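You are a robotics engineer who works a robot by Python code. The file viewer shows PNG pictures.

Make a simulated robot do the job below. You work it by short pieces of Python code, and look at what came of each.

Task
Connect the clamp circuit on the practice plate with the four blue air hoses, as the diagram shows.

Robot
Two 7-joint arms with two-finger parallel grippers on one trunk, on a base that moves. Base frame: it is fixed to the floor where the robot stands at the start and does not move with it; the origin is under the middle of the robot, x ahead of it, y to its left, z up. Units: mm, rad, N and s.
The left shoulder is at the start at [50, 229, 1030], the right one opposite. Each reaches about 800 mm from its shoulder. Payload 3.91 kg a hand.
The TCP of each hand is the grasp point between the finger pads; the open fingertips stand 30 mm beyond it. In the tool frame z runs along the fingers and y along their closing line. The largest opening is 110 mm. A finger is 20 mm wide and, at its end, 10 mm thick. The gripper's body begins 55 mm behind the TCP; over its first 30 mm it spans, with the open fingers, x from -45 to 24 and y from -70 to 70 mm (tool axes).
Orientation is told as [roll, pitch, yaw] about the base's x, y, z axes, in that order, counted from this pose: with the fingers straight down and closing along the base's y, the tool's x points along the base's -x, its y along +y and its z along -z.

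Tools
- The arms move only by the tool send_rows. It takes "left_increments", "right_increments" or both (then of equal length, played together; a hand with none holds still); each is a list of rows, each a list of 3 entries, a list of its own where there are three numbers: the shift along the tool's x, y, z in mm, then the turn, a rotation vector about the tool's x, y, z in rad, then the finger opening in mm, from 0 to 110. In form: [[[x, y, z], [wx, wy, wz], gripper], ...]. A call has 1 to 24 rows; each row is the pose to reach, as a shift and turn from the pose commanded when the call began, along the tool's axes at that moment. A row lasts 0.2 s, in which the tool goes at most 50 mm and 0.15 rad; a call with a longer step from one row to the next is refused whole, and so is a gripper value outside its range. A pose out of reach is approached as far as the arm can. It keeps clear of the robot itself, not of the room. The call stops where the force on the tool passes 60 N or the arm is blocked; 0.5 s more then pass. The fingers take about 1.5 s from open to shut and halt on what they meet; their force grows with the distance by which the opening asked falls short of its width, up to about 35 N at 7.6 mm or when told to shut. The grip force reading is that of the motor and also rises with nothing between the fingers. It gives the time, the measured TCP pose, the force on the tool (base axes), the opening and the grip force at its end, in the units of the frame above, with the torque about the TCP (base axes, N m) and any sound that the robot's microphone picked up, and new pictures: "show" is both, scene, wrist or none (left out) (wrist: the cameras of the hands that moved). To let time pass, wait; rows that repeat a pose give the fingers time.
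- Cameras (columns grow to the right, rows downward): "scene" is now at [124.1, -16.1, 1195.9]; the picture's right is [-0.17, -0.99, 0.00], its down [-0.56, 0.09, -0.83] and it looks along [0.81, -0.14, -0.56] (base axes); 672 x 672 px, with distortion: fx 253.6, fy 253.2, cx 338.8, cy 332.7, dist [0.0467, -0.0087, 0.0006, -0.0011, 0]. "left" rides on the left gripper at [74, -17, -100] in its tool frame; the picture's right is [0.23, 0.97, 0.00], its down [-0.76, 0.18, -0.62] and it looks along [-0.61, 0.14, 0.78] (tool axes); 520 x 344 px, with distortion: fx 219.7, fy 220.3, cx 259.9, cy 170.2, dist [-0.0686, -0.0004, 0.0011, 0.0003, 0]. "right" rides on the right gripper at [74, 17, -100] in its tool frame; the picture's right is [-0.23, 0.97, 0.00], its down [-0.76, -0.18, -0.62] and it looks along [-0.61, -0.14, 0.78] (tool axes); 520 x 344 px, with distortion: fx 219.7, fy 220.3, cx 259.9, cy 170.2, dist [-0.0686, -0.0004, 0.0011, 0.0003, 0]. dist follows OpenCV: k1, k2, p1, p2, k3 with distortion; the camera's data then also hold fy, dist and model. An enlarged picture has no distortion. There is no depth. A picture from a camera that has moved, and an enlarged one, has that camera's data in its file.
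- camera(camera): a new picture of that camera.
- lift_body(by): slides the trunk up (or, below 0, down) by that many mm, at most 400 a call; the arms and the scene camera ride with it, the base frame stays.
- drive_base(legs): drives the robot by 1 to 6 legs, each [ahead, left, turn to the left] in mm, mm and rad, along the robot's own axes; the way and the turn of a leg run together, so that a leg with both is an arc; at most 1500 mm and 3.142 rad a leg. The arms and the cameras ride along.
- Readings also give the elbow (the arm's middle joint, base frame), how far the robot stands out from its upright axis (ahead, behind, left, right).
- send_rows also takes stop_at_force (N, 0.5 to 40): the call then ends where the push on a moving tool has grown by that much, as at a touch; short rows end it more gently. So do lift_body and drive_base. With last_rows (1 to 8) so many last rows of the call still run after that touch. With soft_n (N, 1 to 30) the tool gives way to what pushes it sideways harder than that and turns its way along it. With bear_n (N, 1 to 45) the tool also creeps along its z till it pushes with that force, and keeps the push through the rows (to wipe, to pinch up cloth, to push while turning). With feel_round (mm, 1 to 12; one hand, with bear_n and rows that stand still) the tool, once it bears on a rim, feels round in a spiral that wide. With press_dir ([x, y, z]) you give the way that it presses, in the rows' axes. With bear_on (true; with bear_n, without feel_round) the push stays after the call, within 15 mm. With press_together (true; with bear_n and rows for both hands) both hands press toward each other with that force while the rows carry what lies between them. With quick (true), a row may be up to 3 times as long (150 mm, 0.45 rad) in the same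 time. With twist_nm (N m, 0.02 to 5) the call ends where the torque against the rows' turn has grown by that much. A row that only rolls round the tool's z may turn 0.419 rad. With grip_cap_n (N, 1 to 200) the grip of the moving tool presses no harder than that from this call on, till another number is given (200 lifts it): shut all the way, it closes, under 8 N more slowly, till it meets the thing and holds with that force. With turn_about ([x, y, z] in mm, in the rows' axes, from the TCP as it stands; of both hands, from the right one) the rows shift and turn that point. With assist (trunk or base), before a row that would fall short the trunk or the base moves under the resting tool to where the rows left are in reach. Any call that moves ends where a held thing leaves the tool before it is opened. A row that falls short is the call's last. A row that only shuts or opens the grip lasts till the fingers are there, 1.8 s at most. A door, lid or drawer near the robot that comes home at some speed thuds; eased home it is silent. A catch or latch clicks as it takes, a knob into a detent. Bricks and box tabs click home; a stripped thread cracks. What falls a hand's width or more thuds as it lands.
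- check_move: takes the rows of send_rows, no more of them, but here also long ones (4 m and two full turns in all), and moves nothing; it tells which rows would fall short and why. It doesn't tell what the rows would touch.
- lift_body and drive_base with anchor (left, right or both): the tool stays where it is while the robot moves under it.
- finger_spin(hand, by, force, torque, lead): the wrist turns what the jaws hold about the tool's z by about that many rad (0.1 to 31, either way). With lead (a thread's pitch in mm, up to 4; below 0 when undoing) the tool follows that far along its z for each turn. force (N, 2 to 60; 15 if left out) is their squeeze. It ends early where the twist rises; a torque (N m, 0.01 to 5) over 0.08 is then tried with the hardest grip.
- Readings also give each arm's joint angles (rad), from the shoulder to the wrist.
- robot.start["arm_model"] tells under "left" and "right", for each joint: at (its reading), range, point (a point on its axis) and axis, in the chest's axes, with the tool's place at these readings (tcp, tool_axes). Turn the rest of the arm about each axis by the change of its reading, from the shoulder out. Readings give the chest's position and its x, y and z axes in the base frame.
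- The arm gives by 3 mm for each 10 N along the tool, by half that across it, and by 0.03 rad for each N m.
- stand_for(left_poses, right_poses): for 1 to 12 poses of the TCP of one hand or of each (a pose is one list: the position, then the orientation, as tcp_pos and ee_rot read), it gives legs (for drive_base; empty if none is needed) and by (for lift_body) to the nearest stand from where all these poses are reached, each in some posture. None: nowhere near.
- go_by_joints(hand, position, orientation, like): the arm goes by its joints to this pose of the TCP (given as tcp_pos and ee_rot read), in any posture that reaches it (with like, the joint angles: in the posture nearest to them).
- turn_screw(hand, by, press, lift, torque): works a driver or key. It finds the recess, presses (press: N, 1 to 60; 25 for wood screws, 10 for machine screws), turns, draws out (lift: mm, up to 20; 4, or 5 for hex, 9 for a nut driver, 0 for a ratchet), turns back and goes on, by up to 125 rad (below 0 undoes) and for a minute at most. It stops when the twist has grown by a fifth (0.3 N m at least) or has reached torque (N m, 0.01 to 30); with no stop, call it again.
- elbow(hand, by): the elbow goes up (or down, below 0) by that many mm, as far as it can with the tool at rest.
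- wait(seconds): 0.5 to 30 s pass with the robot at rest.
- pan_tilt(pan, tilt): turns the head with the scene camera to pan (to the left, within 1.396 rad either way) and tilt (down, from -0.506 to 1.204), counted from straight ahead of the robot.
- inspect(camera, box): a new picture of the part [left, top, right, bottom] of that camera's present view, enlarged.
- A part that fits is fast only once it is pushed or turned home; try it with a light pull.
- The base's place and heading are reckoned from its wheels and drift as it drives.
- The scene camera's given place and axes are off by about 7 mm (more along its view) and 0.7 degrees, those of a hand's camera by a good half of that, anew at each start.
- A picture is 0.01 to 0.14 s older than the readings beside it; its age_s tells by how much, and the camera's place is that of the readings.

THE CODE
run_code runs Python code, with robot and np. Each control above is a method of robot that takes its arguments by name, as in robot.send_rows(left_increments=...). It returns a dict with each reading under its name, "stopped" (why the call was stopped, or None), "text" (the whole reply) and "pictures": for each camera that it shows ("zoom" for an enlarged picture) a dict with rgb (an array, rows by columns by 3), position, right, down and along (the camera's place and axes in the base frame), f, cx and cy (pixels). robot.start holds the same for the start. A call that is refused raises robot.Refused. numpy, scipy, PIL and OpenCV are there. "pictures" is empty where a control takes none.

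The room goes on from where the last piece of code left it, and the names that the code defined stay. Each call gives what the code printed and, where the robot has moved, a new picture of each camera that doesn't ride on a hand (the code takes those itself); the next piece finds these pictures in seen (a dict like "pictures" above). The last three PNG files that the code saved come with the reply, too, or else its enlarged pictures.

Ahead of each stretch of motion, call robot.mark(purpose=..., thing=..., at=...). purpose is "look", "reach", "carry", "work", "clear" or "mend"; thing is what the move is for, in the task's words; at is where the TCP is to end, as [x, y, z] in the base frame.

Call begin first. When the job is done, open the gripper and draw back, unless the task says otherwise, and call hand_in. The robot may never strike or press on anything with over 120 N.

Request:
begin()

```text
The code runs in /workdir/runs/start0.
t: 0.0
left_tcp_pos: [522.7, 207.6, 957.5]
left_ee_rot: [-0.002, 0.001, 0.001]
left_wrist_force: [0.6, 1.4, 0.1]
left_torque: [-0.01, 0.01, 0.0]
left_gripper_width: 110.0
left_grip_force: 0.0
left_joint angles: [1.508, 0.592, -1.082, 1.424, 1.443, -2.011, 0.791]
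left_elbow: [315.2, 386.7, 1022.8]
right_tcp_pos: [392.6, -140.8, 895.8]
right_ee_rot: [-0.002, -0.001, 0.0]
right_wrist_force: [0.7, -0.2, -0.3]
right_torque: [0.02, 0.01, 0.0]
right_gripper_width: 110.0
right_grip_force: 0.0
right_joint angles: [1.323, 0.661, -1.086, 2.025, -1.607, 1.951, -1.833]
right_elbow: [297.1, -405.4, 976.4]
trunk travel left (down, up): [-250.0, 253.0]
robot x, y, heading: [-1.8, -1.4, -0.005]
stands out: [571.0, 295.0, 461.0, 475.0]
chest position: [0.2, 0.1, 1029.9]
chest axes: [[1.0, 0.0, 0.0], [0.0, 1.0, 0.0], [0.0, 0.0, 1.0]]
head pan, tilt: [-0.168, 0.599]
at 0 s; pictures: scene
```

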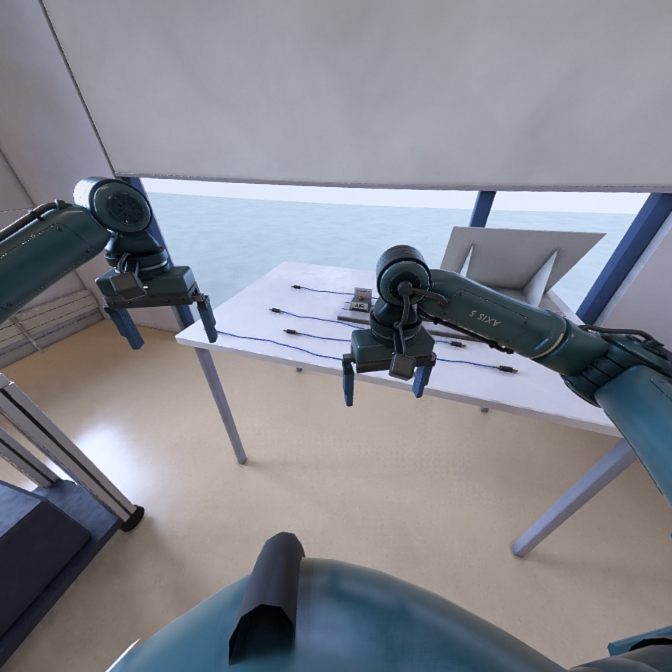

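```python
from PIL import Image
import json
print(robot.start.keys())
print(robot.start['arm_model'])
def save(p,name):
    Image.fromarray(p['rgb']).save(name)
r=robot.camera(camera='left'); L=r['pictures']['left']; save(L,'l.png')
r=robot.camera(camera='right'); R=r['pictures']['right']; save(R,'r.png')
print({k:v for k,v in R.items() if k!='rgb'})
r=robot.inspect(camera='scene',box=[220,180,620,460]); Z=r['pictures']['zoom']; save(Z,'z.png')
print(r['text'])
print({k:v for k,v in Z.items() if k!='rgb'}, Z['rgb'].shape)
```

```text
dict_keys(['stopped', 'text', 't', 'left_tcp_pos', 'left_ee_rot', 'left_wrist_force', 'left_torque', 'left_gripper_width', 'left_grip_force', 'left_joint angles', 'left_elbow', 'right_tcp_pos', 'right_ee_rot', 'right_wrist_force', 'right_torque', 'right_gripper_width', 'right_grip_force', 'right_joint angles', 'right_elbow', 'trunk travel left (down, up)', 'robot x, y, heading', 'stands out', 'chest position', 'chest axes', 'head pan, tilt', 'pictures', 'arm_model'])
{'left': {'at': [1.50814, 0.59149, -1.08228, 1.42419, 1.44304, -2.0101, 0.79133], 'range': [[-1.15192, 2.96706], [-0.40143, 2.56563], [-2.56563, 2.56563], [0.03491, 2.51327], [-2.86234, 2.86234], [-2.00713, 2.00713], [-3.00197, 3.00197]], 'point': [[50.0, 164.6, 0.0], [50.0, 229.0, 0.0], [127.1, 280.9, -4.8], [317.2, 387.2, -7.4], [393.2, 338.6, 31.2], [523.0, 207.3, 117.9], [523.0, 207.3, 62.9]], 'axis': [[0.0, -1.0, 0.0], [0.0626, 0.0, 0.998], [-0.8285, -0.5576, 0.0519], [0.2059, -0.3895, -0.8977], [-0.6362, 0.6437, -0.4252], [-0.7112, -0.703, 0.0], [0.0, 0.0, 1.0]], 'slides': [False, False, False, False, False, False, False], 'tcp': [523.0, 207.3, -72.1], 'tool_axes': [[-1.0, -0.0001, 0.0], [-0.0001, 1.0, 0.0], [0.0, 0.0, -1.0]]}, 'right': {'at': [1.32244, 0.66183, -1.08594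, 2.02493, -1.60762, 1.95128, -1.83329], 'range': [[-1.15192, 2.96706], [-0.40143, 2.56563], [-2.56563, 2.56563], [0.03491, 2.51327], [-2.86234, 2.86234], [-2.00713, 2.00713], [-3.00197, 3.00197]], 'point': [[50.0, -164.6, 0.0], [50.0, -229.0, 0.0], [121.1, -286.2, -18.0], [299.9, -405.6, -53.7], [342.4, -324.4, -18.8], [391.6, -141.4, 56.9], [391.5, -141.5, 1.9]], 'axis': [[0.0, -1.0, 0.0], [-0.2458, 0.0, -0.9693], [0.7647, -0.6146, -0.1939], [-0.0602, -0.3677, 0.928], [0.2411, 0.8968, 0.371], [-0.9658, 0.2594, 0.0005], [-0.0006, -0.0002, -1.0]], 'slides': [False, False, False, False, False, False, False], 'tcp': [391.5, -141.5, -133.1], 'tool_axes': [[-1.0, 0.0, 0.0006], [0.0, 1.0, -0.0002], [-0.0006, -0.0002, -1.0]]}}
{'position': array([ 318. , -124.2,  997.1]), 'right': array([ 2.263e-01,  9.740e-01, -1.000e-04]), 'down': array([ 0.7616, -0.1769,  0.6236]), 'along': array([ 0.6074, -0.1413, -0.7818]), 'f': 219.7, 'cx': 259.9, 'cy': 170.2, 'fy': 220.3, 'dist': array([-0.0686, -0.0004,  0.0011,  0.0003,  0.    ]), 'model': 'radial', 'age_s': 0.044}
1.73 times; it has an f, cx and cy of its own
{'position': array([ 124.1,  -16.1, 1195.9]), 'right': array([-0.1669, -0.986 ,  0.    ]), 'down': array([-0.5553,  0.094 , -0.8263]), 'along': array([ 0.8147, -0.1379, -0.5632]), 'f': 438.9, 'cx': 203.3, 'cy': 357.3, 'age_s': 0.031} (672, 672, 3)
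at 0 s; pictures: l.png, r.png, z.png
```

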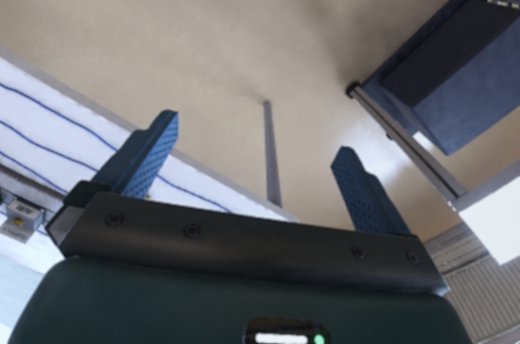

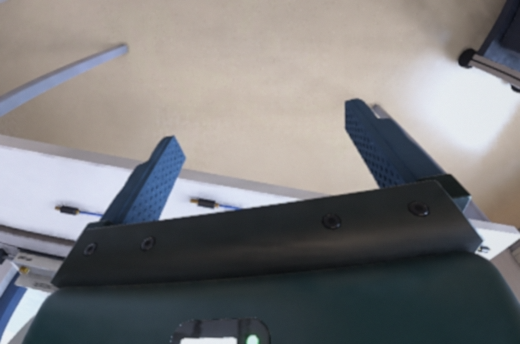

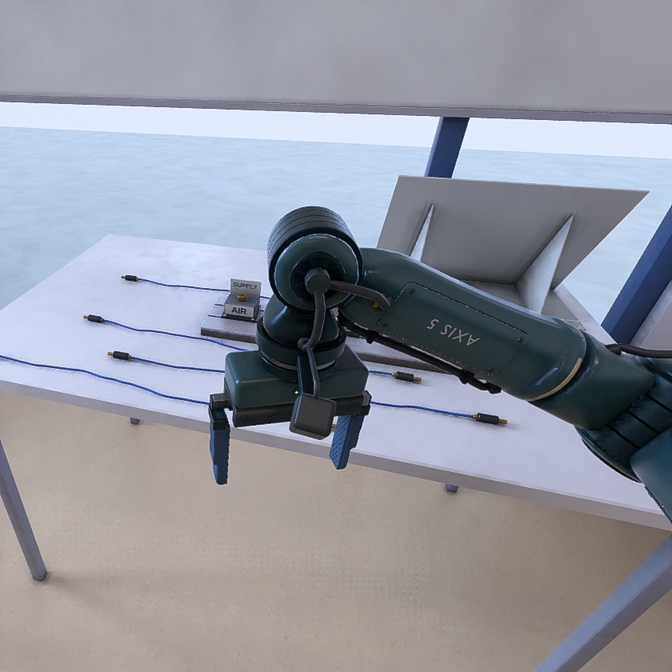

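```python
r=robot.inspect(camera='scene',box=[420,200,620,400]); Z=r['pictures']['zoom']; save(Z,'z1.png')
r=robot.inspect(camera='scene',box=[270,250,400,380]); Z=r['pictures']['zoom']; save(Z,'z2.png')
r=robot.inspect(camera='scene',box=[160,230,400,470]); Z=r['pictures']['zoom']; save(Z,'z3.png')
```

```text
at 0 s; pictures: z1.png, z2.png, z3.png
```

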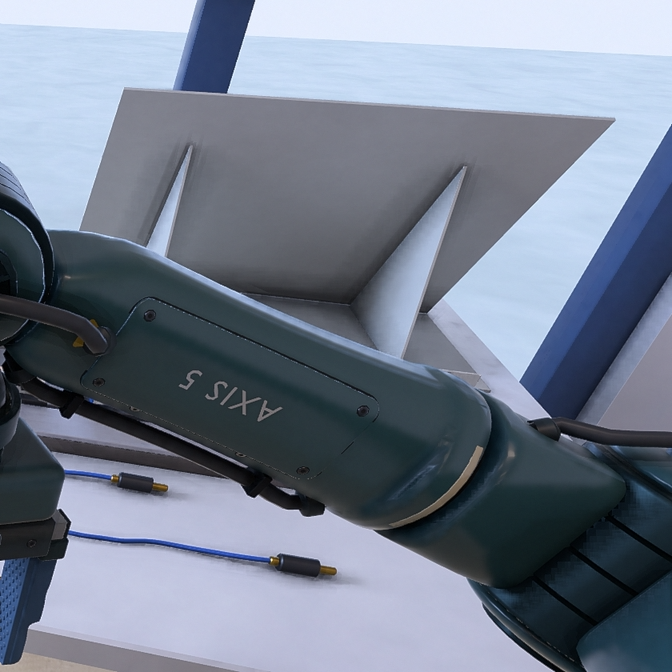

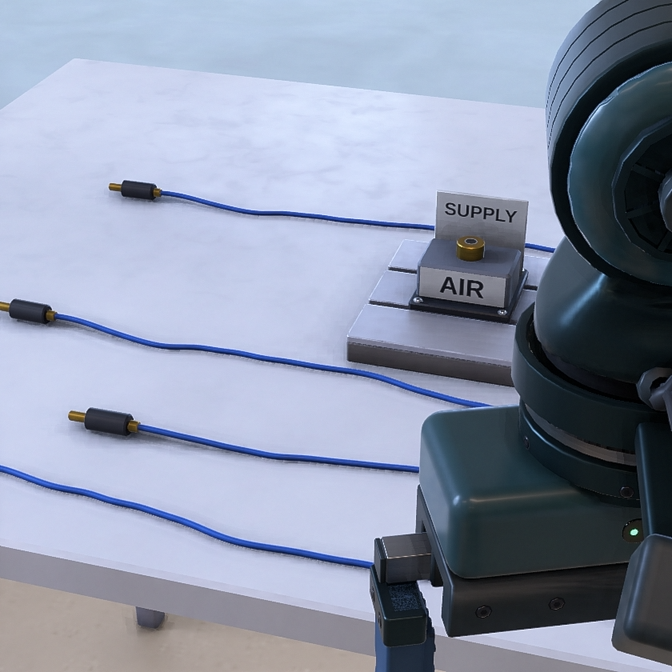

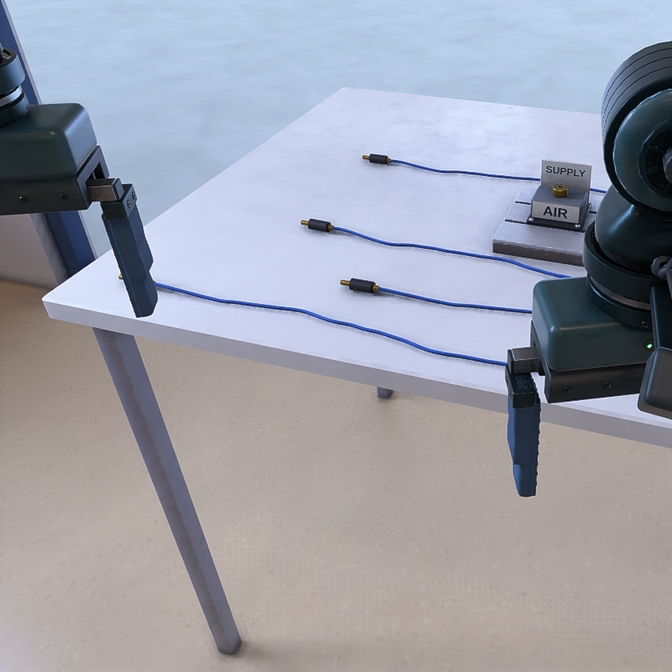

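```python
import cv2
from scipy.spatial.transform import Rotation as Rot
np.set_printoptions(precision=1,suppress=True,linewidth=160)
def ray(p,u,v):
    f=p['f']; fy=p.get('fy',f)
    d=p.get('dist',None)
    if d is not None:
        K=np.array([[f,0,p['cx']],[0,fy,p['cy']],[0,0,1.]])
        xy=cv2.undistortPointsIter(np.array([[[u,v]]],float),K,np.array(d,float),None,None,(cv2.TERM_CRITERIA_COUNT|cv2.TERM_CRITERIA_EPS,50,1e-9))[0,0]
    else:
        xy=np.array([(u-p['cx'])/f,(v-p['cy'])/fy])
    w=np.array(p['along'])+xy[0]*np.array(p['right'])+xy[1]*np.array(p['down'])
    return np.array(p['position'],float), w/np.linalg.norm(w)
def onz(p,u,v,z):
    o,d=ray(p,u,v); return o+d*(z-o[2])/d[2]
def tri(*obs):
    A=np.zeros((3,3)); b=np.zeros(3); rs=[]
    for p,u,v in obs:
        o,d=ray(p,u,v); M=np.eye(3)-np.outer(d,d); A+=M; b+=M@o; rs.append((o,M))
    x=np.linalg.solve(A,b)
    return x,[round(float(np.linalg.norm(M@(x-o))),1) for o,M in rs]
def proj(p,X):
    X=np.array(X,float)-p['position']
    z=X@p['along']; x=X@p['right']/z; y=X@p['down']/z
    d=p.get('dist',None)
    if d is not None:
        k1,k2,p1,p2,k3=d; r2=x*x+y*y; s=1+k1*r2+k2*r2*r2+k3*r2**3
        x,y=x*s+2*p1*x*y+p2*(r2+2*x*x), y*s+p1*(r2+2*y*y)+2*p2*x*y
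    return np.array([p['f']*x+p['cx'],p.get('fy',p['f'])*y+p['cy']])
S0=robot.camera(camera='scene')['pictures']['scene']
print(tri((S0,508,369),(R,67,209)))
r=robot.inspect(camera='left',box=[0,130,200,300]); ZL=r['pictures']['zoom']; save(ZL,'z1.png')
r=robot.inspect(camera='right',box=[0,160,260,330]); ZR=r['pictures']['zoom']; save(ZR,'z2.png')
r=robot.inspect(camera='right',box=[400,160,520,300]); ZR2=r['pictures']['zoom']; save(ZR2,'z3.png')
```

```text
(array([ 494.4, -475. ,  787.1]), [5.3, 5.3])
at 0 s; pictures: z1.png, z2.png, z3.png
```

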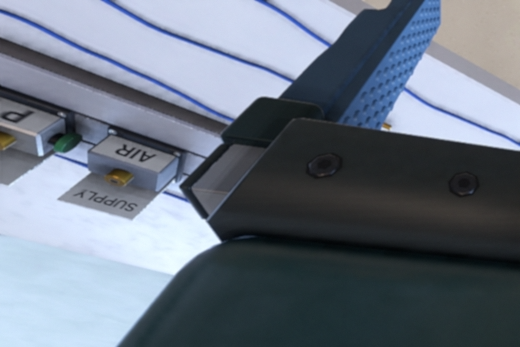

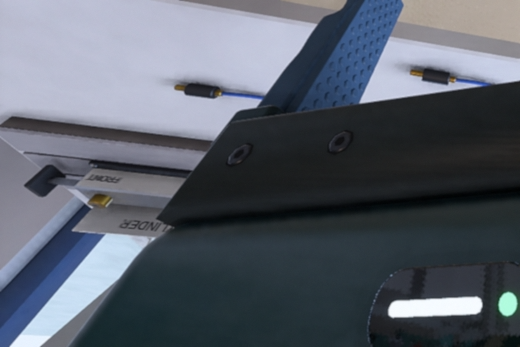

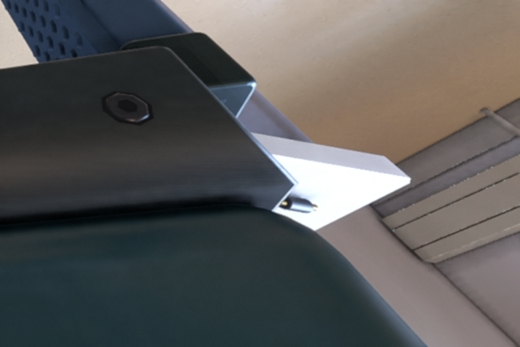

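```python
r=robot.inspect(camera='scene',box=[270,250,400,380]); Z2=r['pictures']['zoom']
r=robot.inspect(camera='scene',box=[160,230,400,470]); Z3=r['pictures']['zoom']
r=robot.inspect(camera='scene',box=[420,200,620,400]); Z1=r['pictures']['zoom']
print('air port',tri((Z2,470,243),(ZL,119,181)))
print('corner',tri((Z3,42,299),(ZR2,411,178)))
print('plug',tri((Z1,296,566),(ZR,203,91)))
print('plug',tri((Z1,138,484),(ZR,203,91)))
for z in (700,720,750):
    print(z)
    for n,(p,u,v) in dict(nl=(Z3,42,299),fl=(Z3,344,87),nr=(S0,615,430),plateNL=(Z2,348,340),p1=(Z2,138,190),p2=(Z2,30,311),p3=(Z2,110,421),p4=(Z1,296,566),p5=(Z1,138,484),boardbase=(Z1,428,313),tabR=(Z1,520,380),tabR2=(Z1,445,303)).items():
        print(' ',n,onz(p,u,v,z))
```

```text
air port (array([ 897.9, -225.2,  804.8]), [2.8, 2.8])
corner (array([810.3, 352.3, 761. ]), [2.1, 2.1])
plug (array([ 494.5, -467.1,  789.9]), [3.9, 3.9])
plug (array([ 379.3, -230.1,  953.7]), [21.6, 21.6])
700
  nl [910.8 404.9 700. ]
  fl [1630.8   52.3  700. ]
  nr [ 373.3 -665.   700. ]
  plateNL [ 955.4 -151.5  700. ]
  p1 [1252.9   -6.4  700. ]
  p2 [1039.7   82.9  700. ]
  p3 [876.1  24.4 700. ]
  p4 [ 582.9 -571.5  700. ]
  p5 [ 712.  -502.3  700. ]
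  boardbase [  994.5 -1083.6   700. ]
  tabR [  822.3 -1043.6   700. ]
  tabR2 [ 1017.7 -1131.5   700. ]
720
  nl [879.  387.9 720. ]
  fl [1570.1   49.6  720. ]
  nr [ 363.2 -638.8  720. ]
  plateNL [ 921.9 -146.1  720. ]
  p1 [1207.4   -6.8  720. ]
  p2 [1002.8   78.9  720. ]
  p3 [845.8  22.7 720. ]
  p4 [ 564.4 -549.1  720. ]
  p5 [ 688.3 -482.7  720. ]
  boardbase [  959.4 -1040.6   720. ]
  tabR [  794.1 -1002.2   720. ]
  tabR2 [  981.7 -1086.5   720. ]
750
  nl [831.4 362.4 750. ]
  fl [1478.9   45.4  750. ]
  nr [ 348.2 -599.6  750. ]
  plateNL [ 871.6 -137.9  750. ]
  p1 [1139.1   -7.4  750. ]
  p2 [947.4  72.9 750. ]
  p3 [800.3  20.3 750. ]
  p4 [ 536.7 -515.5  750. ]
  p5 [ 652.7 -453.2  750. ]
  boardbase [ 906.7 -976.   750. ]
  tabR [ 751.9 -940.   750. ]
  tabR2 [  927.6 -1019.    750. ]
at 0 s; pictures: 012_zoom.png, 013_zoom.png, 014_zoom.png
```

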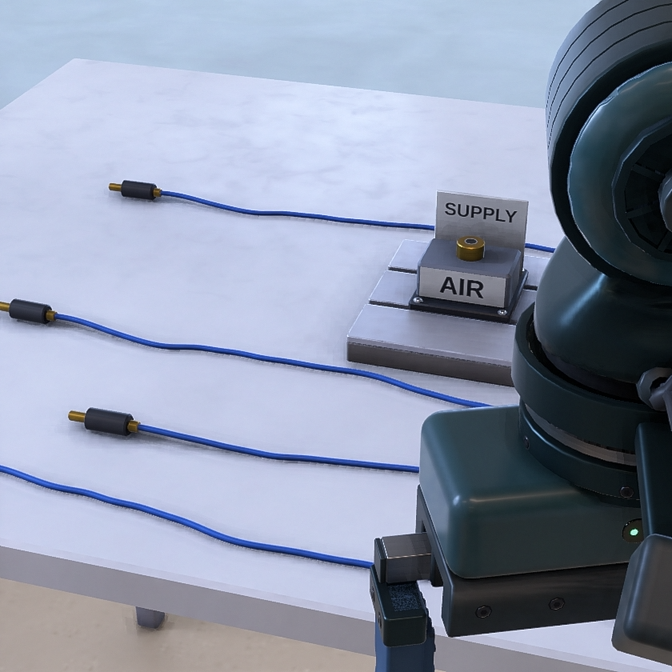

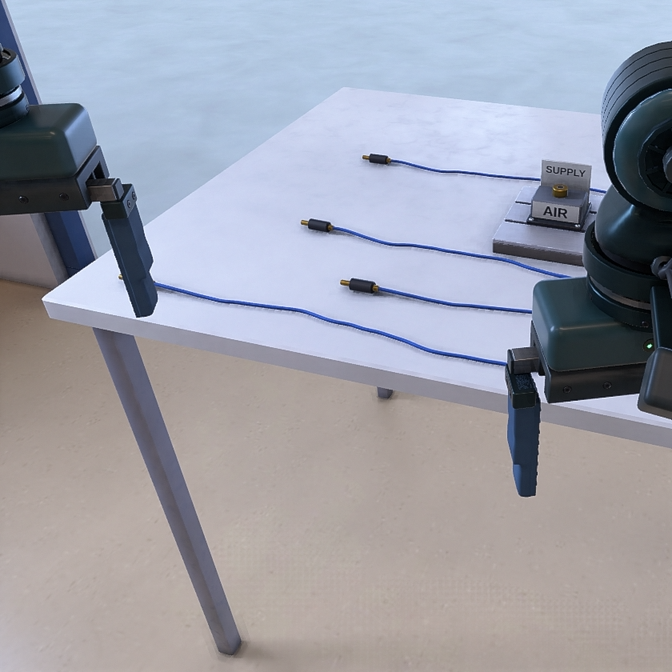

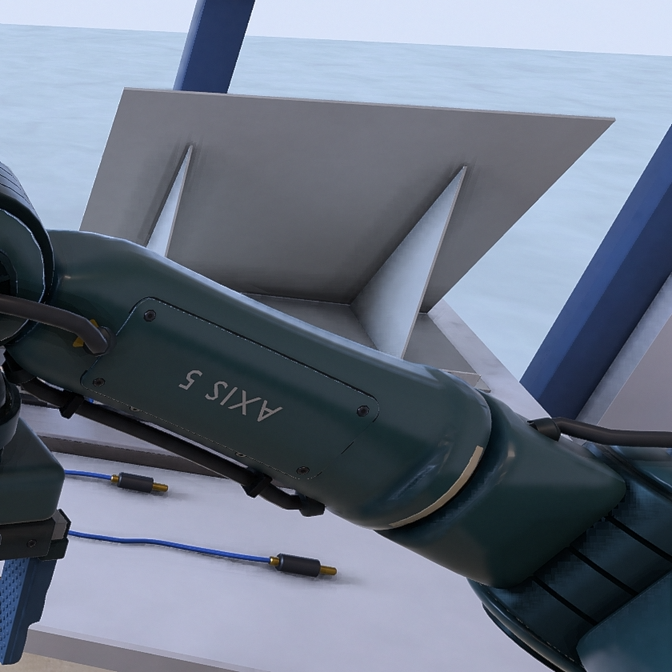

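```python
th=-0.465
U=np.array([np.cos(th),np.sin(th),0]); V=np.array([-np.sin(th),np.cos(th),0])
def uv(X): return np.array([X@U,X@V,X[2]])
for n,(u,v) in dict(legNL=(243,463),legNR=(518,556),legFL=(299,372),legFR=(485,412),wallL1=(0,366),wallL2=(108,320),win1=(150,328),win2=(172,333),cart=(135,530)).items():
    X=onz(S0,u,v,0); print(n,X,uv(X))
r=robot.inspect(camera='scene',box=[60,240,260,440]); save(r['pictures']['zoom'],'z1.png')
r=robot.inspect(camera='scene',box=[472,150,672,350]); save(r['pictures']['zoom'],'z2.png')
r=robot.inspect(camera='scene',box=[0,340,330,670]); save(r['pictures']['zoom'],'z3.png')
```

```text
legNL [851.1 319.2   0. ] [617.6 666.9   0. ]
legNR [ 343.9 -706.2    0. ] [ 624.1 -477.     0. ]
legFL [1430.4   37.4    0. ] [1261.8  674.8    0. ]
legFR [ 927.5 -993.8    0. ] [1274.7 -472.4    0. ]
wallL1 [1844.1 1996.7    0. ] [ 752.9 2611.6    0. ]
wallL2 [2386.5 1643.6    0. ] [1396.  2539.3    0. ]
win1 [2189.1 1242.7    0. ] [1399.5 2092.4    0. ]
win2 [2078.8 1039.9    0. ] [1391.8 1861.6    0. ]
cart [660.7 683.2   0. ] [284.2 907.    0. ]
at 0 s; pictures: z1.png, z2.png, z3.png
```

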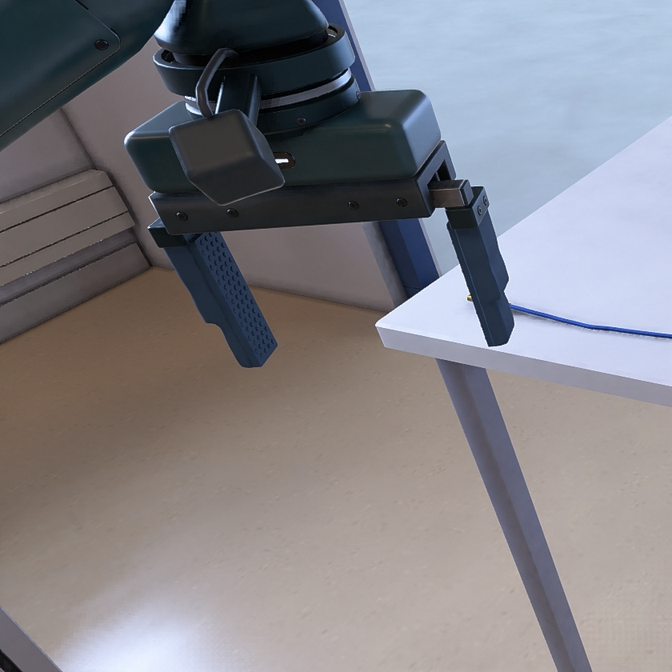

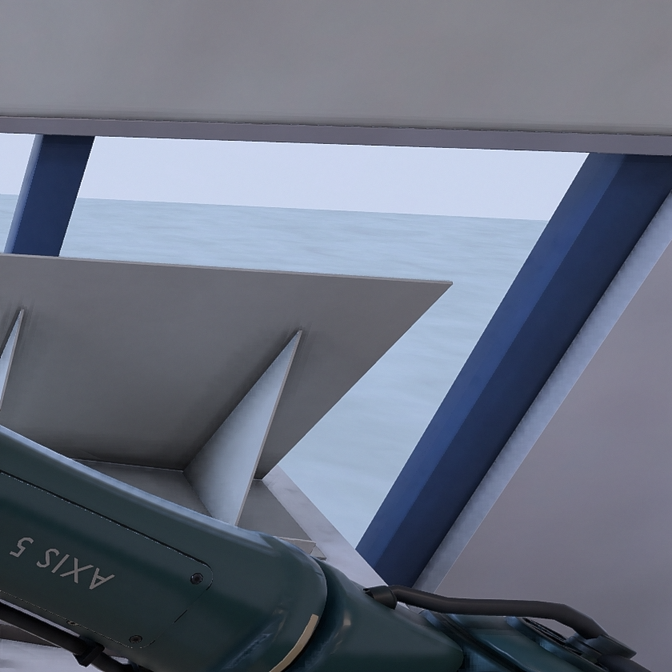

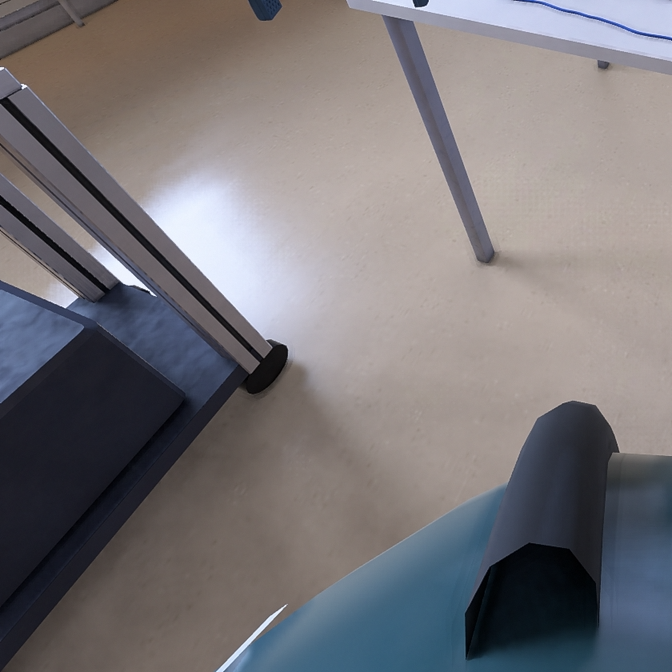

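```python
robot.mark(purpose='look',thing='diagram',at=[392.6,-140.8,895.8])
r=robot.pan_tilt(pan=-1.15,tilt=0.45); S1=r['pictures']['scene']; print(r['text'])
```

```text
t: 1.6
left_tcp_pos: [522.7, 207.6, 957.5]
left_ee_rot: [-0.002, 0.001, 0.001]
left_wrist_force: [-1.3, 0.1, 1.2]
left_torque: [-0.03, -0.01, 0.01]
left_gripper_width: 110.0
left_grip_force: 0.1
left_joint angles: [1.508, 0.592, -1.082, 1.424, 1.443, -2.011, 0.791]
left_elbow: [315.2, 386.7, 1022.8]
right_tcp_pos: [392.6, -140.8, 895.8]
right_ee_rot: [-0.002, -0.001, 0.0]
right_wrist_force: [-0.5, 0.6, 0.5]
right_torque: [-0.01, 0.01, 0.03]
right_gripper_width: 110.0
right_grip_force: 0.0
right_joint angles: [1.323, 0.661, -1.086, 2.025, -1.607, 1.951, -1.833]
right_elbow: [297.1, -405.4, 976.4]
trunk travel left (down, up): [-250.0, 253.0]
robot x, y, heading: [-1.8, -1.4, -0.005]
stands out: [571.0, 295.0, 461.0, 475.0]
chest position: [0.2, 0.1, 1029.9]
chest axes: [[1.0, 0.0, 0.0], [0.0, 1.0, 0.0], [0.0, 0.0, 1.0]]
head pan, tilt: [-1.15, 0.452]
at 2 s; pictures: scene
```

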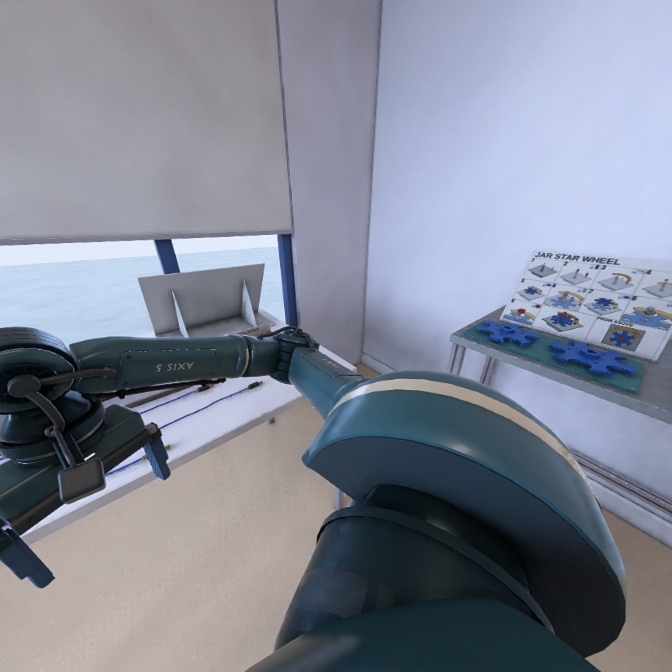

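```python
for n,(u,v) in dict(corner=(361,368),wallR=(672,545),wallR2=(600,495)).items():
    X=onz(S1,u,v,0); print(n,X,uv(X))
for z in (750,850):
  for n,(u,v) in dict(b1=(450,335),b2=(672,412),b3=(505,305)).items():
    X=onz(S1,u,v,z); print(n,X,uv(X))
r=robot.inspect(camera='scene',box=[120,240,380,440]); Za=r['pictures']['zoom']; save(Za,'z1.png')
r=robot.inspect(camera='scene',box=[420,230,672,560]); Zb=r['pictures']['zoom']; save(Zb,'z2.png')
r=robot.inspect(camera='scene',box=[130,250,290,360]); Zc=r['pictures']['zoom']; save(Zc,'z3.png')
```

```text
corner [  636.2 -1820.5     0. ] [ 1385.  -1341.9     0. ]
wallR [ -887.3 -1161.4     0. ] [ -272.3 -1436.      0. ]
wallR2 [ -716.7 -1294.1     0. ] [  -60.4 -1478.1     0. ]
b1 [   37.5 -1123.5   750. ] [ 537.3 -987.4  750. ]
b2 [-471.1 -886.3  750. ] [  -23.6 -1003.4   750. ]
b3 [ -204.1 -1621.8   750. ] [  544.8 -1541.1   750. ]
b1 [  44.7 -899.4  850. ] [ 443.2 -783.8  850. ]
b2 [-353.3 -713.7  850. ] [   4.3 -796.4  850. ]
b3 [ -144.4 -1289.3   850. ] [  449.1 -1217.1   850. ]
at 2 s; pictures: z1.png, z2.png, z3.png
```

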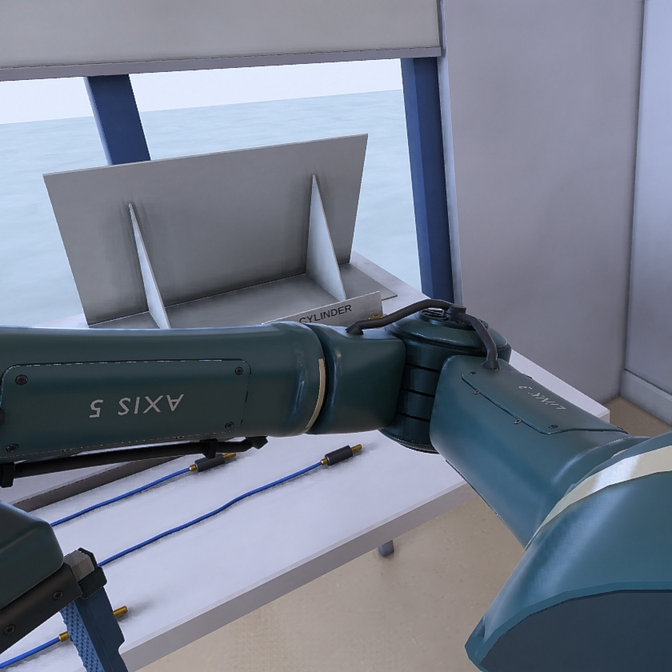

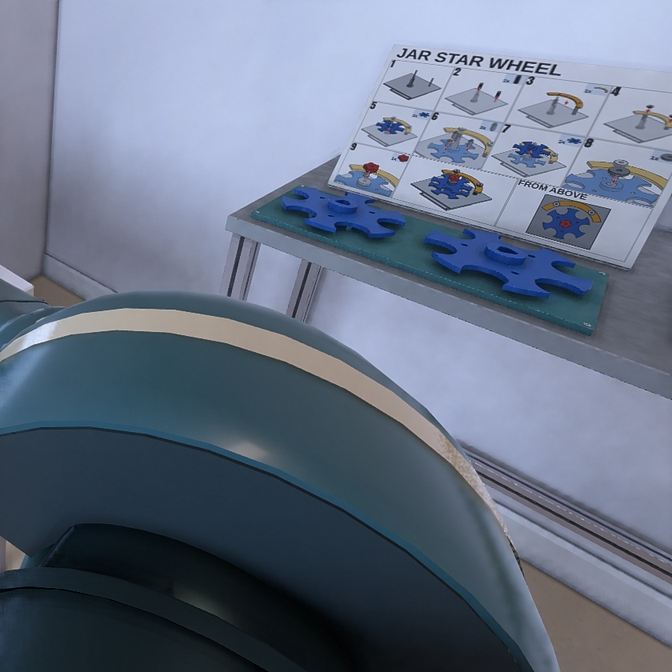

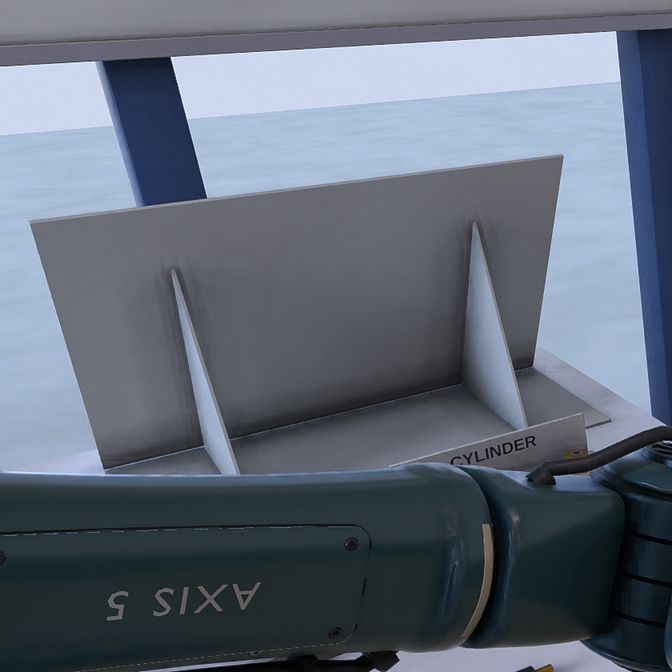

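```python
bl=onz(Zc,104,470,754); br=onz(Zc,533,368,754); bc=onz(Zc,611,420,754)
print(uv(bl),uv(br),uv(bc),np.linalg.norm(bl-br))
e=(bl-br)/np.linalg.norm(bl-br)
for nm,b,(u,v) in (('L',bl,(30,221)),('R',br,(563,155))):
    o,d=ray(Zc,u,v); t=((b-o)@e)/(d@e); X=o+t*d; print(nm,uv(X))
print(uv(tri((Zc,563,155),(Z1,614,119))[0]),uv(tri((Zc,30,221),(Z1,124,89))[0]))
for u,v in ((540,349),(672,440)): print(uv(onz(Zc,u,v,750)))
print('near right corner',uv(onz(Za,609,410,750)), 'near edge',uv(onz(Za,130,645,750)))
# blind lower edge, assuming u=1390
for u,v in ((100,46),(600,12)):
    o,d=ray(Zc,u,v); t=(1390-o@U)/(d@U); print(uv(o+t*d))
```

```text
[1264.   -71.6  754. ] [1259.8 -484.3  754. ] [1071.5 -485.9  754. ] 412.70727083787614
L [ 711.3  -65.9 1091.8]
R [1101.3 -482.6 1014.1]
[1317.4 -576.7  967.5] [1324.9  -80.8  967.2]
[1324.  -520.2  750. ]
[ 997.8 -513.8  750. ]
near right corner [ 602.1 -531.2  750. ] near edge [598.4 -18.2 750. ]
[1390.  -175.9 1106.6]
[1390.  -674.8 1113.7]
at 2 s; pictures: none, as the robot has not moved
```

```python
th=-0.455
U=np.array([np.cos(th),np.sin(th),0]); V=np.array([-np.sin(th),np.cos(th),0]); Zv=np.array([0,0,1.])
def W(u,v,z): return u*U+v*V+z*Zv
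robot.mark(purpose='look',thing='diagram and practice plate',at=W(385+392,-20-141,1146).tolist())
r=robot.lift_body(by=250); print(r['stopped'],r['chest position'])
r=robot.drive_base(legs=[[374,-107,-0.45]]); print(r['text'])
r=robot.pan_tilt(pan=0.0,tilt=0.95); S2=r['pictures']['scene']; st=r
print({k:v for k,v in S2.items() if k!='rgb'})
```

```text
None [1.1, 0.5, 1281.2]
t: 8.6
left_tcp_pos: [901.5, -220.0, 1207.1]
left_ee_rot: [0.001, 0.001, -0.442]
left_wrist_force: [-0.5, 0.4, -0.3]
left_torque: [-0.01, 0.01, 0.01]
left_gripper_width: 110.0
left_grip_force: 0.1
left_joint angles: [1.504, 0.592, -1.08, 1.426, 1.44, -2.009, 0.791]
left_elbow: [790.9, 33.6, 1276.5]
right_tcp_pos: [633.0, -479.5, 1145.9]
right_ee_rot: [-0.001, 0.002, -0.443]
right_wrist_force: [-0.1, 0.2, -0.2]
right_torque: [0.03, 0.02, -0.01]
right_gripper_width: 110.0
right_grip_force: 0.0
right_joint angles: [1.316, 0.661, -1.082, 2.026, -1.613, 1.953, -1.834]
right_elbow: [436.2, -676.2, 1226.3]
trunk travel left (down, up): [-501.0, 2.0]
robot x, y, heading: [344.4, -181.0, -0.444]
stands out: [571.0, 295.0, 461.0, 475.0]
chest position: [341.0, -184.4, 1281.8]
chest axes: [[0.9037, -0.4282, -0.0004], [0.4282, 0.9037, 0.0001], [0.0003, -0.0002, 1.0]]
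head pan, tilt: [-1.15, 0.452]
{'position': array([ 436.8, -229.2, 1416.2]), 'right': array([-0.4, -0.9,  0. ]), 'down': array([-0.7,  0.3, -0.6]), 'along': array([ 0.5, -0.2, -0.8]), 'f': 253.6, 'cx': 338.8, 'cy': 332.7, 'fy': 253.2, 'dist': array([ 0., -0.,  0., -0.,  0.]), 'model': 'radial', 'age_s': 0.023}
at 10 s; pictures: scene
```

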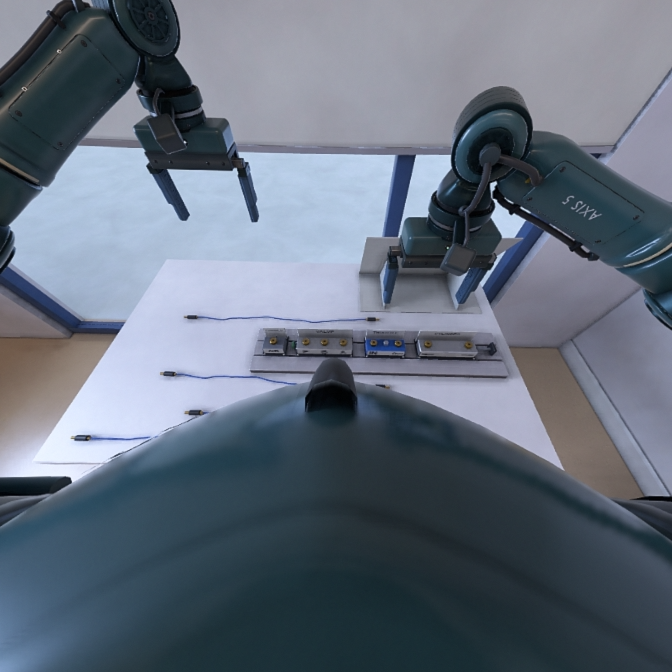

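```python
np.set_printoptions(precision=3,suppress=True,linewidth=160)
def zoom(cam,box,name=None):
    p=robot.inspect(camera=cam,box=[int(round(b)) for b in box])['pictures']['zoom']
    if name: save(p,name)
    return p
A1=zoom('scene',[245,290,365,410],'z1.png')
A2=zoom('scene',[345,290,465,410],'z2.png')
A3=zoom('scene',[400,280,520,400],'z3.png')
print({k:v for k,v in A1.items() if k!='rgb'})
```

```text
{'position': array([ 436.8, -229.2, 1416.2]), 'right': array([-0.428, -0.904,  0.   ]), 'down': array([-0.735,  0.348, -0.583]), 'along': array([ 0.527, -0.249, -0.813]), 'f': 1423.0, 'cx': 523.7, 'cy': 239.7, 'age_s': 0.023}
at 10 s; pictures: z1.png, z2.png, z3.png
```

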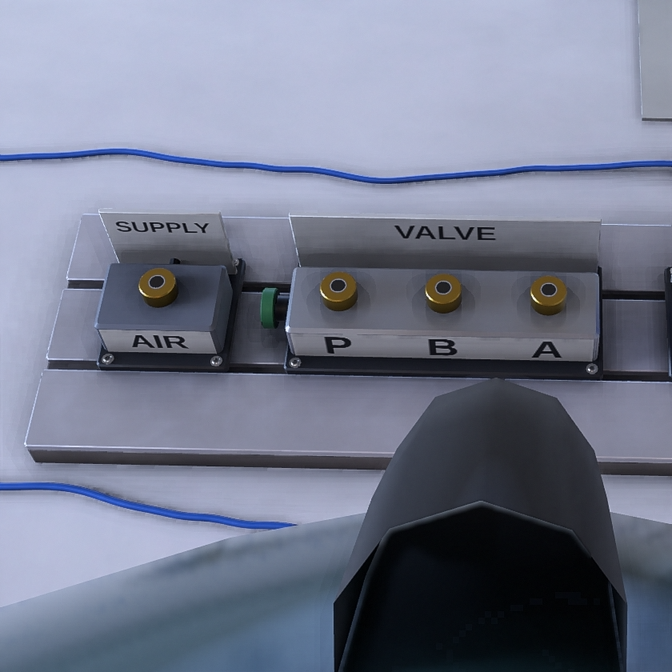

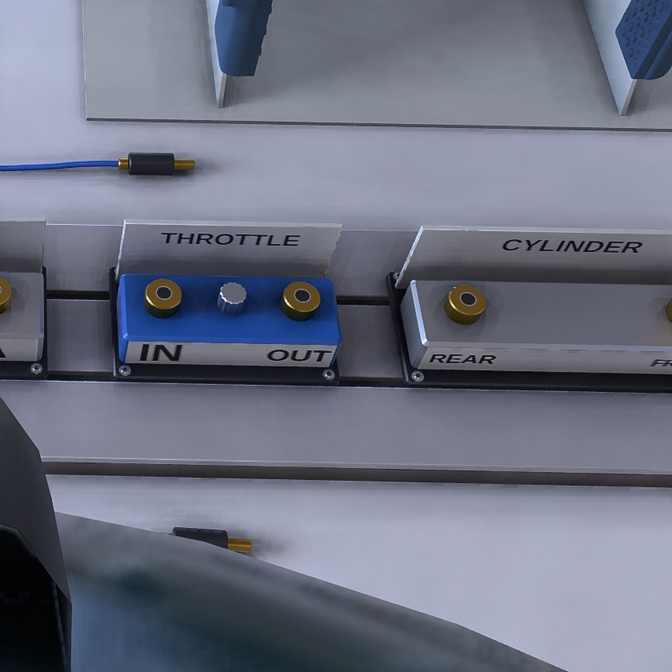

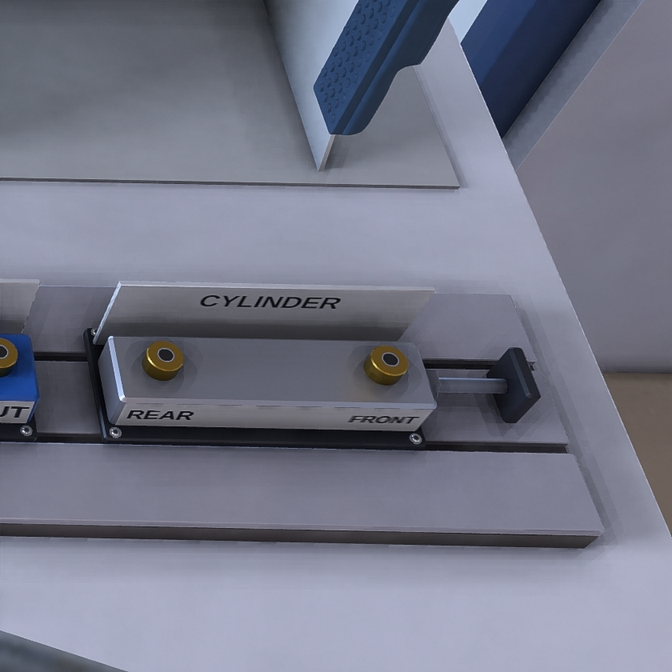

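```python
np.set_printoptions(precision=1,suppress=True,linewidth=160)
print('air',uv(tri((Z2,470,241),(ZL,119,181),(A1,156,282))[0]),tri((Z2,470,241),(ZL,119,181),(A1,156,282))[1])
print('far-left table corner',uv(tri((Z3,344,87),(S2,168,259))[0]))
print('near-left table corner',uv(tri((Z3,42,299),(S2,32,462))[0]))
ports_px=dict(AIR=(A1,156,282),P=(A1,338,285.5),B=(A1,443,288),A=(A1,548,290),IN=(A2,163,293),OUT=(A2,302,296),REAR=(A3,166,355),FRONT=(A3,390,360))
for k,(p,u,v) in ports_px.items(): print(k,uv(onz(p,u,v,815)))
B1=zoom('scene',[350,200,540,330],'z1.png')
B2=zoom('scene',[20,290,260,480],'z2.png')
for u,v in ((190,317),(373,319),(168,374),(193,412),(80,438),(385,387)): print(uv(onz(S2,u,v,758)))
print('blind',uv(tri((S2,415,155),(Zc,172,57))[0]),tri((S2,415,155),(Zc,172,57))[1])
print('board TL',uv(tri((S2,367,237),(Zc,30,221))[0]),tri((S2,367,237),(Zc,30,221))[1])
print('board TR',uv(tri((S2,523,238),(Zc,563,155))[0]),tri((S2,523,238),(Zc,563,155))[1])
print('board BL',uv(onz(S2,360,273,754)),uv(onz(S2,360,311,754)),uv(onz(A3,459,186,754)))
print({k:(uv(np.array(v)) if k.endswith('pos') or 'elbow' in k or k=='chest position' else v) for k,v in st.items() if k not in('pictures','text')})
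```

```text
air [906.4 189.1 803.3] [3.2, 4.9, 6.9]
far-left table corner [1350.3  705.8  730.7]
near-left table corner [600.9 705.  735.9]
AIR [895.  178.5 815. ]
P [894.1  85.6 815. ]
B [893.3  32.2 815. ]
A [892.8 -21.  815. ]
IN [ 892.  -107.5  815. ]
OUT [ 891.1 -177.6  815. ]
REAR [ 890.3 -261.3  815. ]
FRONT [ 888.8 -373.4  815. ]
[1022.2  481.8  758. ]
[1022.4 -120.6  758. ]
[816.  469.2 758. ]
[709.3 362.9 758. ]
[648.4 603.4 758. ]
[ 781.9 -137.7  758. ]
blind [1401.6 -241.2 1090.4] [5.5, 5.5]
board TL [1091.1  -83.3 1017.3] [2.8, 2.8]
board TR [1093.  -488.8 1012.8] [3.7, 3.7]
board BL [1252.4  -85.8  754. ] [1060.1  -79.1  754. ] [1055.4 -487.1  754. ]
{'stopped': None, 't': 10.3, 'left_tcp_pos': array([ 906.5,  198.6, 1207.3]), 'left_ee_rot': [0.001, 0.001, -0.444], 'left_wrist_force': [0.1, 0.1, 0.2], 'left_torque': [-0.02, 0.0, 0.03], 'left_gripper_width': 110.0, 'left_grip_force': 0.1, 'left_joint angles': [1.504, 0.592, -1.08, 1.426, 1.44, -2.009, 0.791], 'left_elbow': array([ 695.7,  377.8, 1276.5]), 'right_tcp_pos': array([ 779.3, -152.5, 1146.2]), 'right_ee_rot': [-0.001, 0.0, -0.443], 'right_wrist_force': [0.3, -0.6, -0.6], 'right_torque': [0.01, -0.02, 0.0], 'right_gripper_width': 110.0, 'right_grip_force': 0.0, 'right_joint angles': [1.316, 0.661, -1.082, 2.026, -1.613, 1.953, -1.834], 'right_elbow': array([ 689.8, -417.8, 1225.2]), 'trunk travel left (down, up)': [-501.0, 2.0], 'robot x, y, heading': [344.6, -181.3, -0.444], 'stands out': [571.0, 295.0, 461.0, 475.0], 'chest position': array([ 387.4,  -15.9, 1281.8]), 'chest axes': [[0.9036, -0.4283, 0.0], [0.4283, 0.9036, 0.0], [0.0, 0.0, 1.0]], 'head pan, tilt': [0.0, 0.949]}
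at 10 s; pictures: z1.png, z2.png
```

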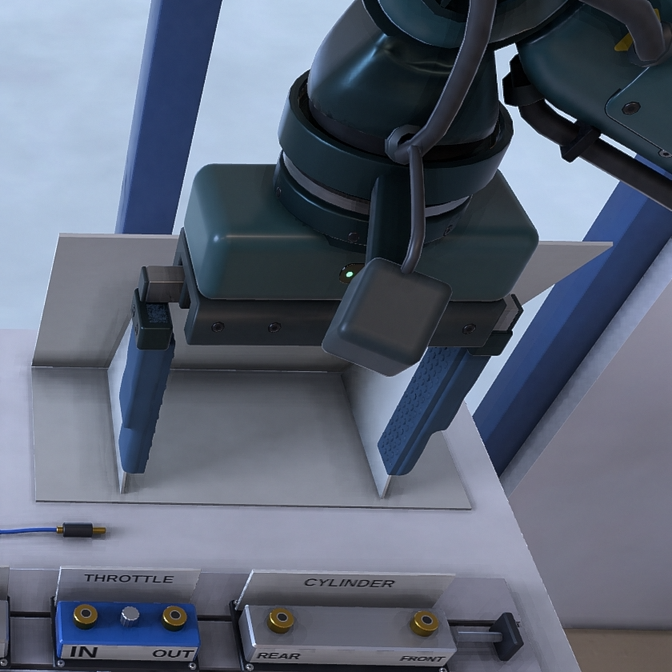

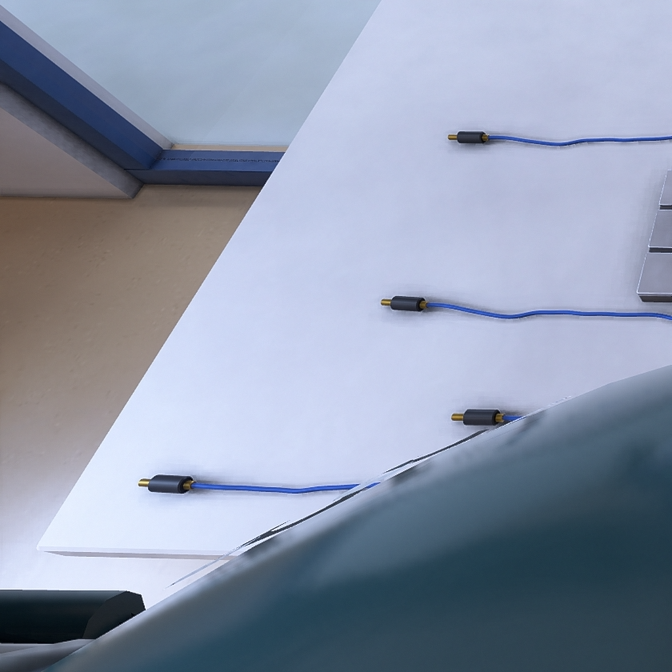

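```python
from scipy.optimize import least_squares
AM=robot.start['arm_model']
R0=np.diag([-1.,1,-1])
def rpy2R(rpy): return Rot.from_euler('xyz',rpy).as_matrix()@R0
def R2rpy(Rm): return Rot.from_matrix(Rm@R0.T).as_euler('xyz')
def fk(hand,q,chest=None,full=False):
    m=AM[hand]; Rm=np.eye(3); t=np.zeros(3); pts=[]
    for i in range(7):
        a=np.array(m['axis'][i]); a=a/np.linalg.norm(a); p=np.array(m['point'][i])
        pts.append(Rm@p+t)
        Ri=Rot.from_rotvec(a*(q[i]-m['at'][i])).as_matrix()
        t=Rm@(p-Ri@p)+t; Rm=Rm@Ri
    P=Rm@np.array(m['tcp'])+t; T=Rm@np.array(m['tool_axes']).T
    if chest is not None:
        c,A=chest; P=A@P+c; T=A@T; pts=[A@x+c for x in pts]
    return (P,T,pts) if full else (P,T)
def chest_of(s): return np.array(s['chest position']),np.array(s['chest axes']).T
for h in ('left','right'):
    P,T=fk(h,st[h+'_joint angles'],chest_of(st)); print(P,st[h+'_tcp_pos'],np.round(R2rpy(T),3).tolist(),st[h+'_ee_rot'])
def ik(hand,P,T,q0,chest,w=0.02):
    rg=np.array(AM[hand]['range']); q0=np.clip(np.array(q0,float),rg[:,0]+1e-3,rg[:,1]-1e-3)
    def f(q):
        p,t=fk(hand,q,chest)
        return np.r_[(p-P)/100*5,Rot.from_matrix(t@T.T).as_rotvec()*5,w*(q-q0)]
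    s=least_squares(f,q0,bounds=(rg[:,0],rg[:,1]))
    p,t=fk(hand,s.x,chest)
    return s.x,np.linalg.norm(p-P),np.linalg.norm(Rot.from_matrix(t@T.T).as_rotvec())
def Tool(z,x):
    z=np.array(z,float); z/=np.linalg.norm(z); x=np.array(x,float); x=x-z*(x@z); x/=np.linalg.norm(x)
    return np.c_[x,np.cross(z,x),z]
def pose(s,h): return np.array(s[h+'_tcp_pos'],float),rpy2R(s[h+'_ee_rot'])
def mkrow(P0,T0,P,T,g): return [(T0.T@(P-P0)).tolist(),Rot.from_matrix(T0.T@T).as_rotvec().tolist(),float(g)]
a=np.radians(72)
Tl=Tool(np.cos(a)*U-np.sin(a)*Zv,U)
wr=W(1030,-262,1330); Pl=wr+190*Tl[:,2]
print('tcp',uv(Pl),'cam',uv(Pl+Tl@np.array([74,17,-100])))
ch=chest_of(st)
for j7 in (-2.5,0,2.5):
    q,e1,e2=ik('right',Pl,Tl,[1.4,0.3,-1.0,0.4,-1.6,1.3,j7],ch); print(np.round(q,2).tolist(),e1,e2)
```

```text
[ 902.5 -221.2 1208.5] [901.5, -220.0, 1207.3] [-0.0, -0.001, -0.443] [0.001, 0.001, -0.444]
[ 634.2 -480.1 1147.6] [633.0, -479.5, 1146.2] [-0.0, -0.0, -0.443] [-0.001, 0.0, -0.443]
tcp [1088.7 -262.  1149.3] cam [1128.2 -279.  1267.3]
[1.5, 0.32, -1.05, 0.63, -2.1, 1.5, 0.25] 0.0032279851988922218 7.747516667663496e-05
[1.56, 0.34, -1.25, 0.63, -1.92, 1.44, 0.28] 0.0008317978031059917 1.7279943928738577e-05
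[1.59, 0.35, -1.35, 0.63, -1.83, 1.41, 0.29] 0.001878807994396491 5.17348028615839e-05
at 10 s; pictures: none, as the robot has not moved
```

```python
from scipy.spatial.transform import Slerp
from scipy.interpolate import CubicSpline
def Rz(a): return Rot.from_rotvec([0,0,a]).as_matrix()
def Rax(ax,a): return Rot.from_rotvec(np.array(ax,float)/np.linalg.norm(ax)*a).as_matrix()
def resample(fn,dmax=45,amax=0.14,N=400,nmin=1,ease=True):
    ss=np.linspace(0,1,N+1); ps=[fn(s) for s in ss]
    c=[0]
    for (p0,t0,_),(p1,t1,_) in zip(ps[:-1],ps[1:]):
        c.append(c[-1]+max(np.linalg.norm(p1-p0)/dmax,np.linalg.norm(Rot.from_matrix(t0.T@t1).as_rotvec())/amax,1e-7))
    c=np.array(c); tot=c[-1]
    if ease and tot>2.5:
        n=max(int(np.ceil(tot+0.9)),nmin); w=np.ones(n); w[0]=0.6; w[-1]=0.5
    else:
        n=max(int(np.ceil(tot)),nmin); w=np.ones(n)
    k=np.cumsum(w)/w.sum()*tot
    return [fn(float(np.interp(x,c,ss))) for x in k]
def torows(P0,T0,path): return [mkrow(P0,T0,p,t,g) for p,t,g in path]
def track(hand,path,q0,chest,verbose=True):
    q=np.array(q0); out=[]
    for p,t,g in path:
        q,e1,e2=ik(hand,p,t,q,chest); out.append(np.r_[q,e1,e2])
    out=np.array(out)
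    if verbose:
        with np.printoptions(precision=2): print(out)
    return out
wr=W(1046,-262,1335); Pl=wr+190*Tl[:,2]
P0,T0=pose(st,'right')
def fn(s):
    pitch=(np.pi/2-a)*s**2
    T=Rax(V,-pitch)@Rz(-(np.pi+0.012)*s)@T0
    return P0+(Pl-P0)*s,T,110
path=resample(fn,amax=0.145); print(len(path), path[-1][1]-Tl)
rows=torows(P0,T0,path)
print(robot.check_move(right_increments=rows)['text'])
```

```text
23 [[-0.  0.  0.]
 [ 0. -0.  0.]
 [-0. -0.  0.]]
right hand would fall short: row 23 (row 23: the arm is stretched; short by 9.0 mm and 5.585 rad; another posture of the arm reaches the last pose; with assist the robot looks for a place from which the rows are in reach)
at 10 s; pictures: scene
```

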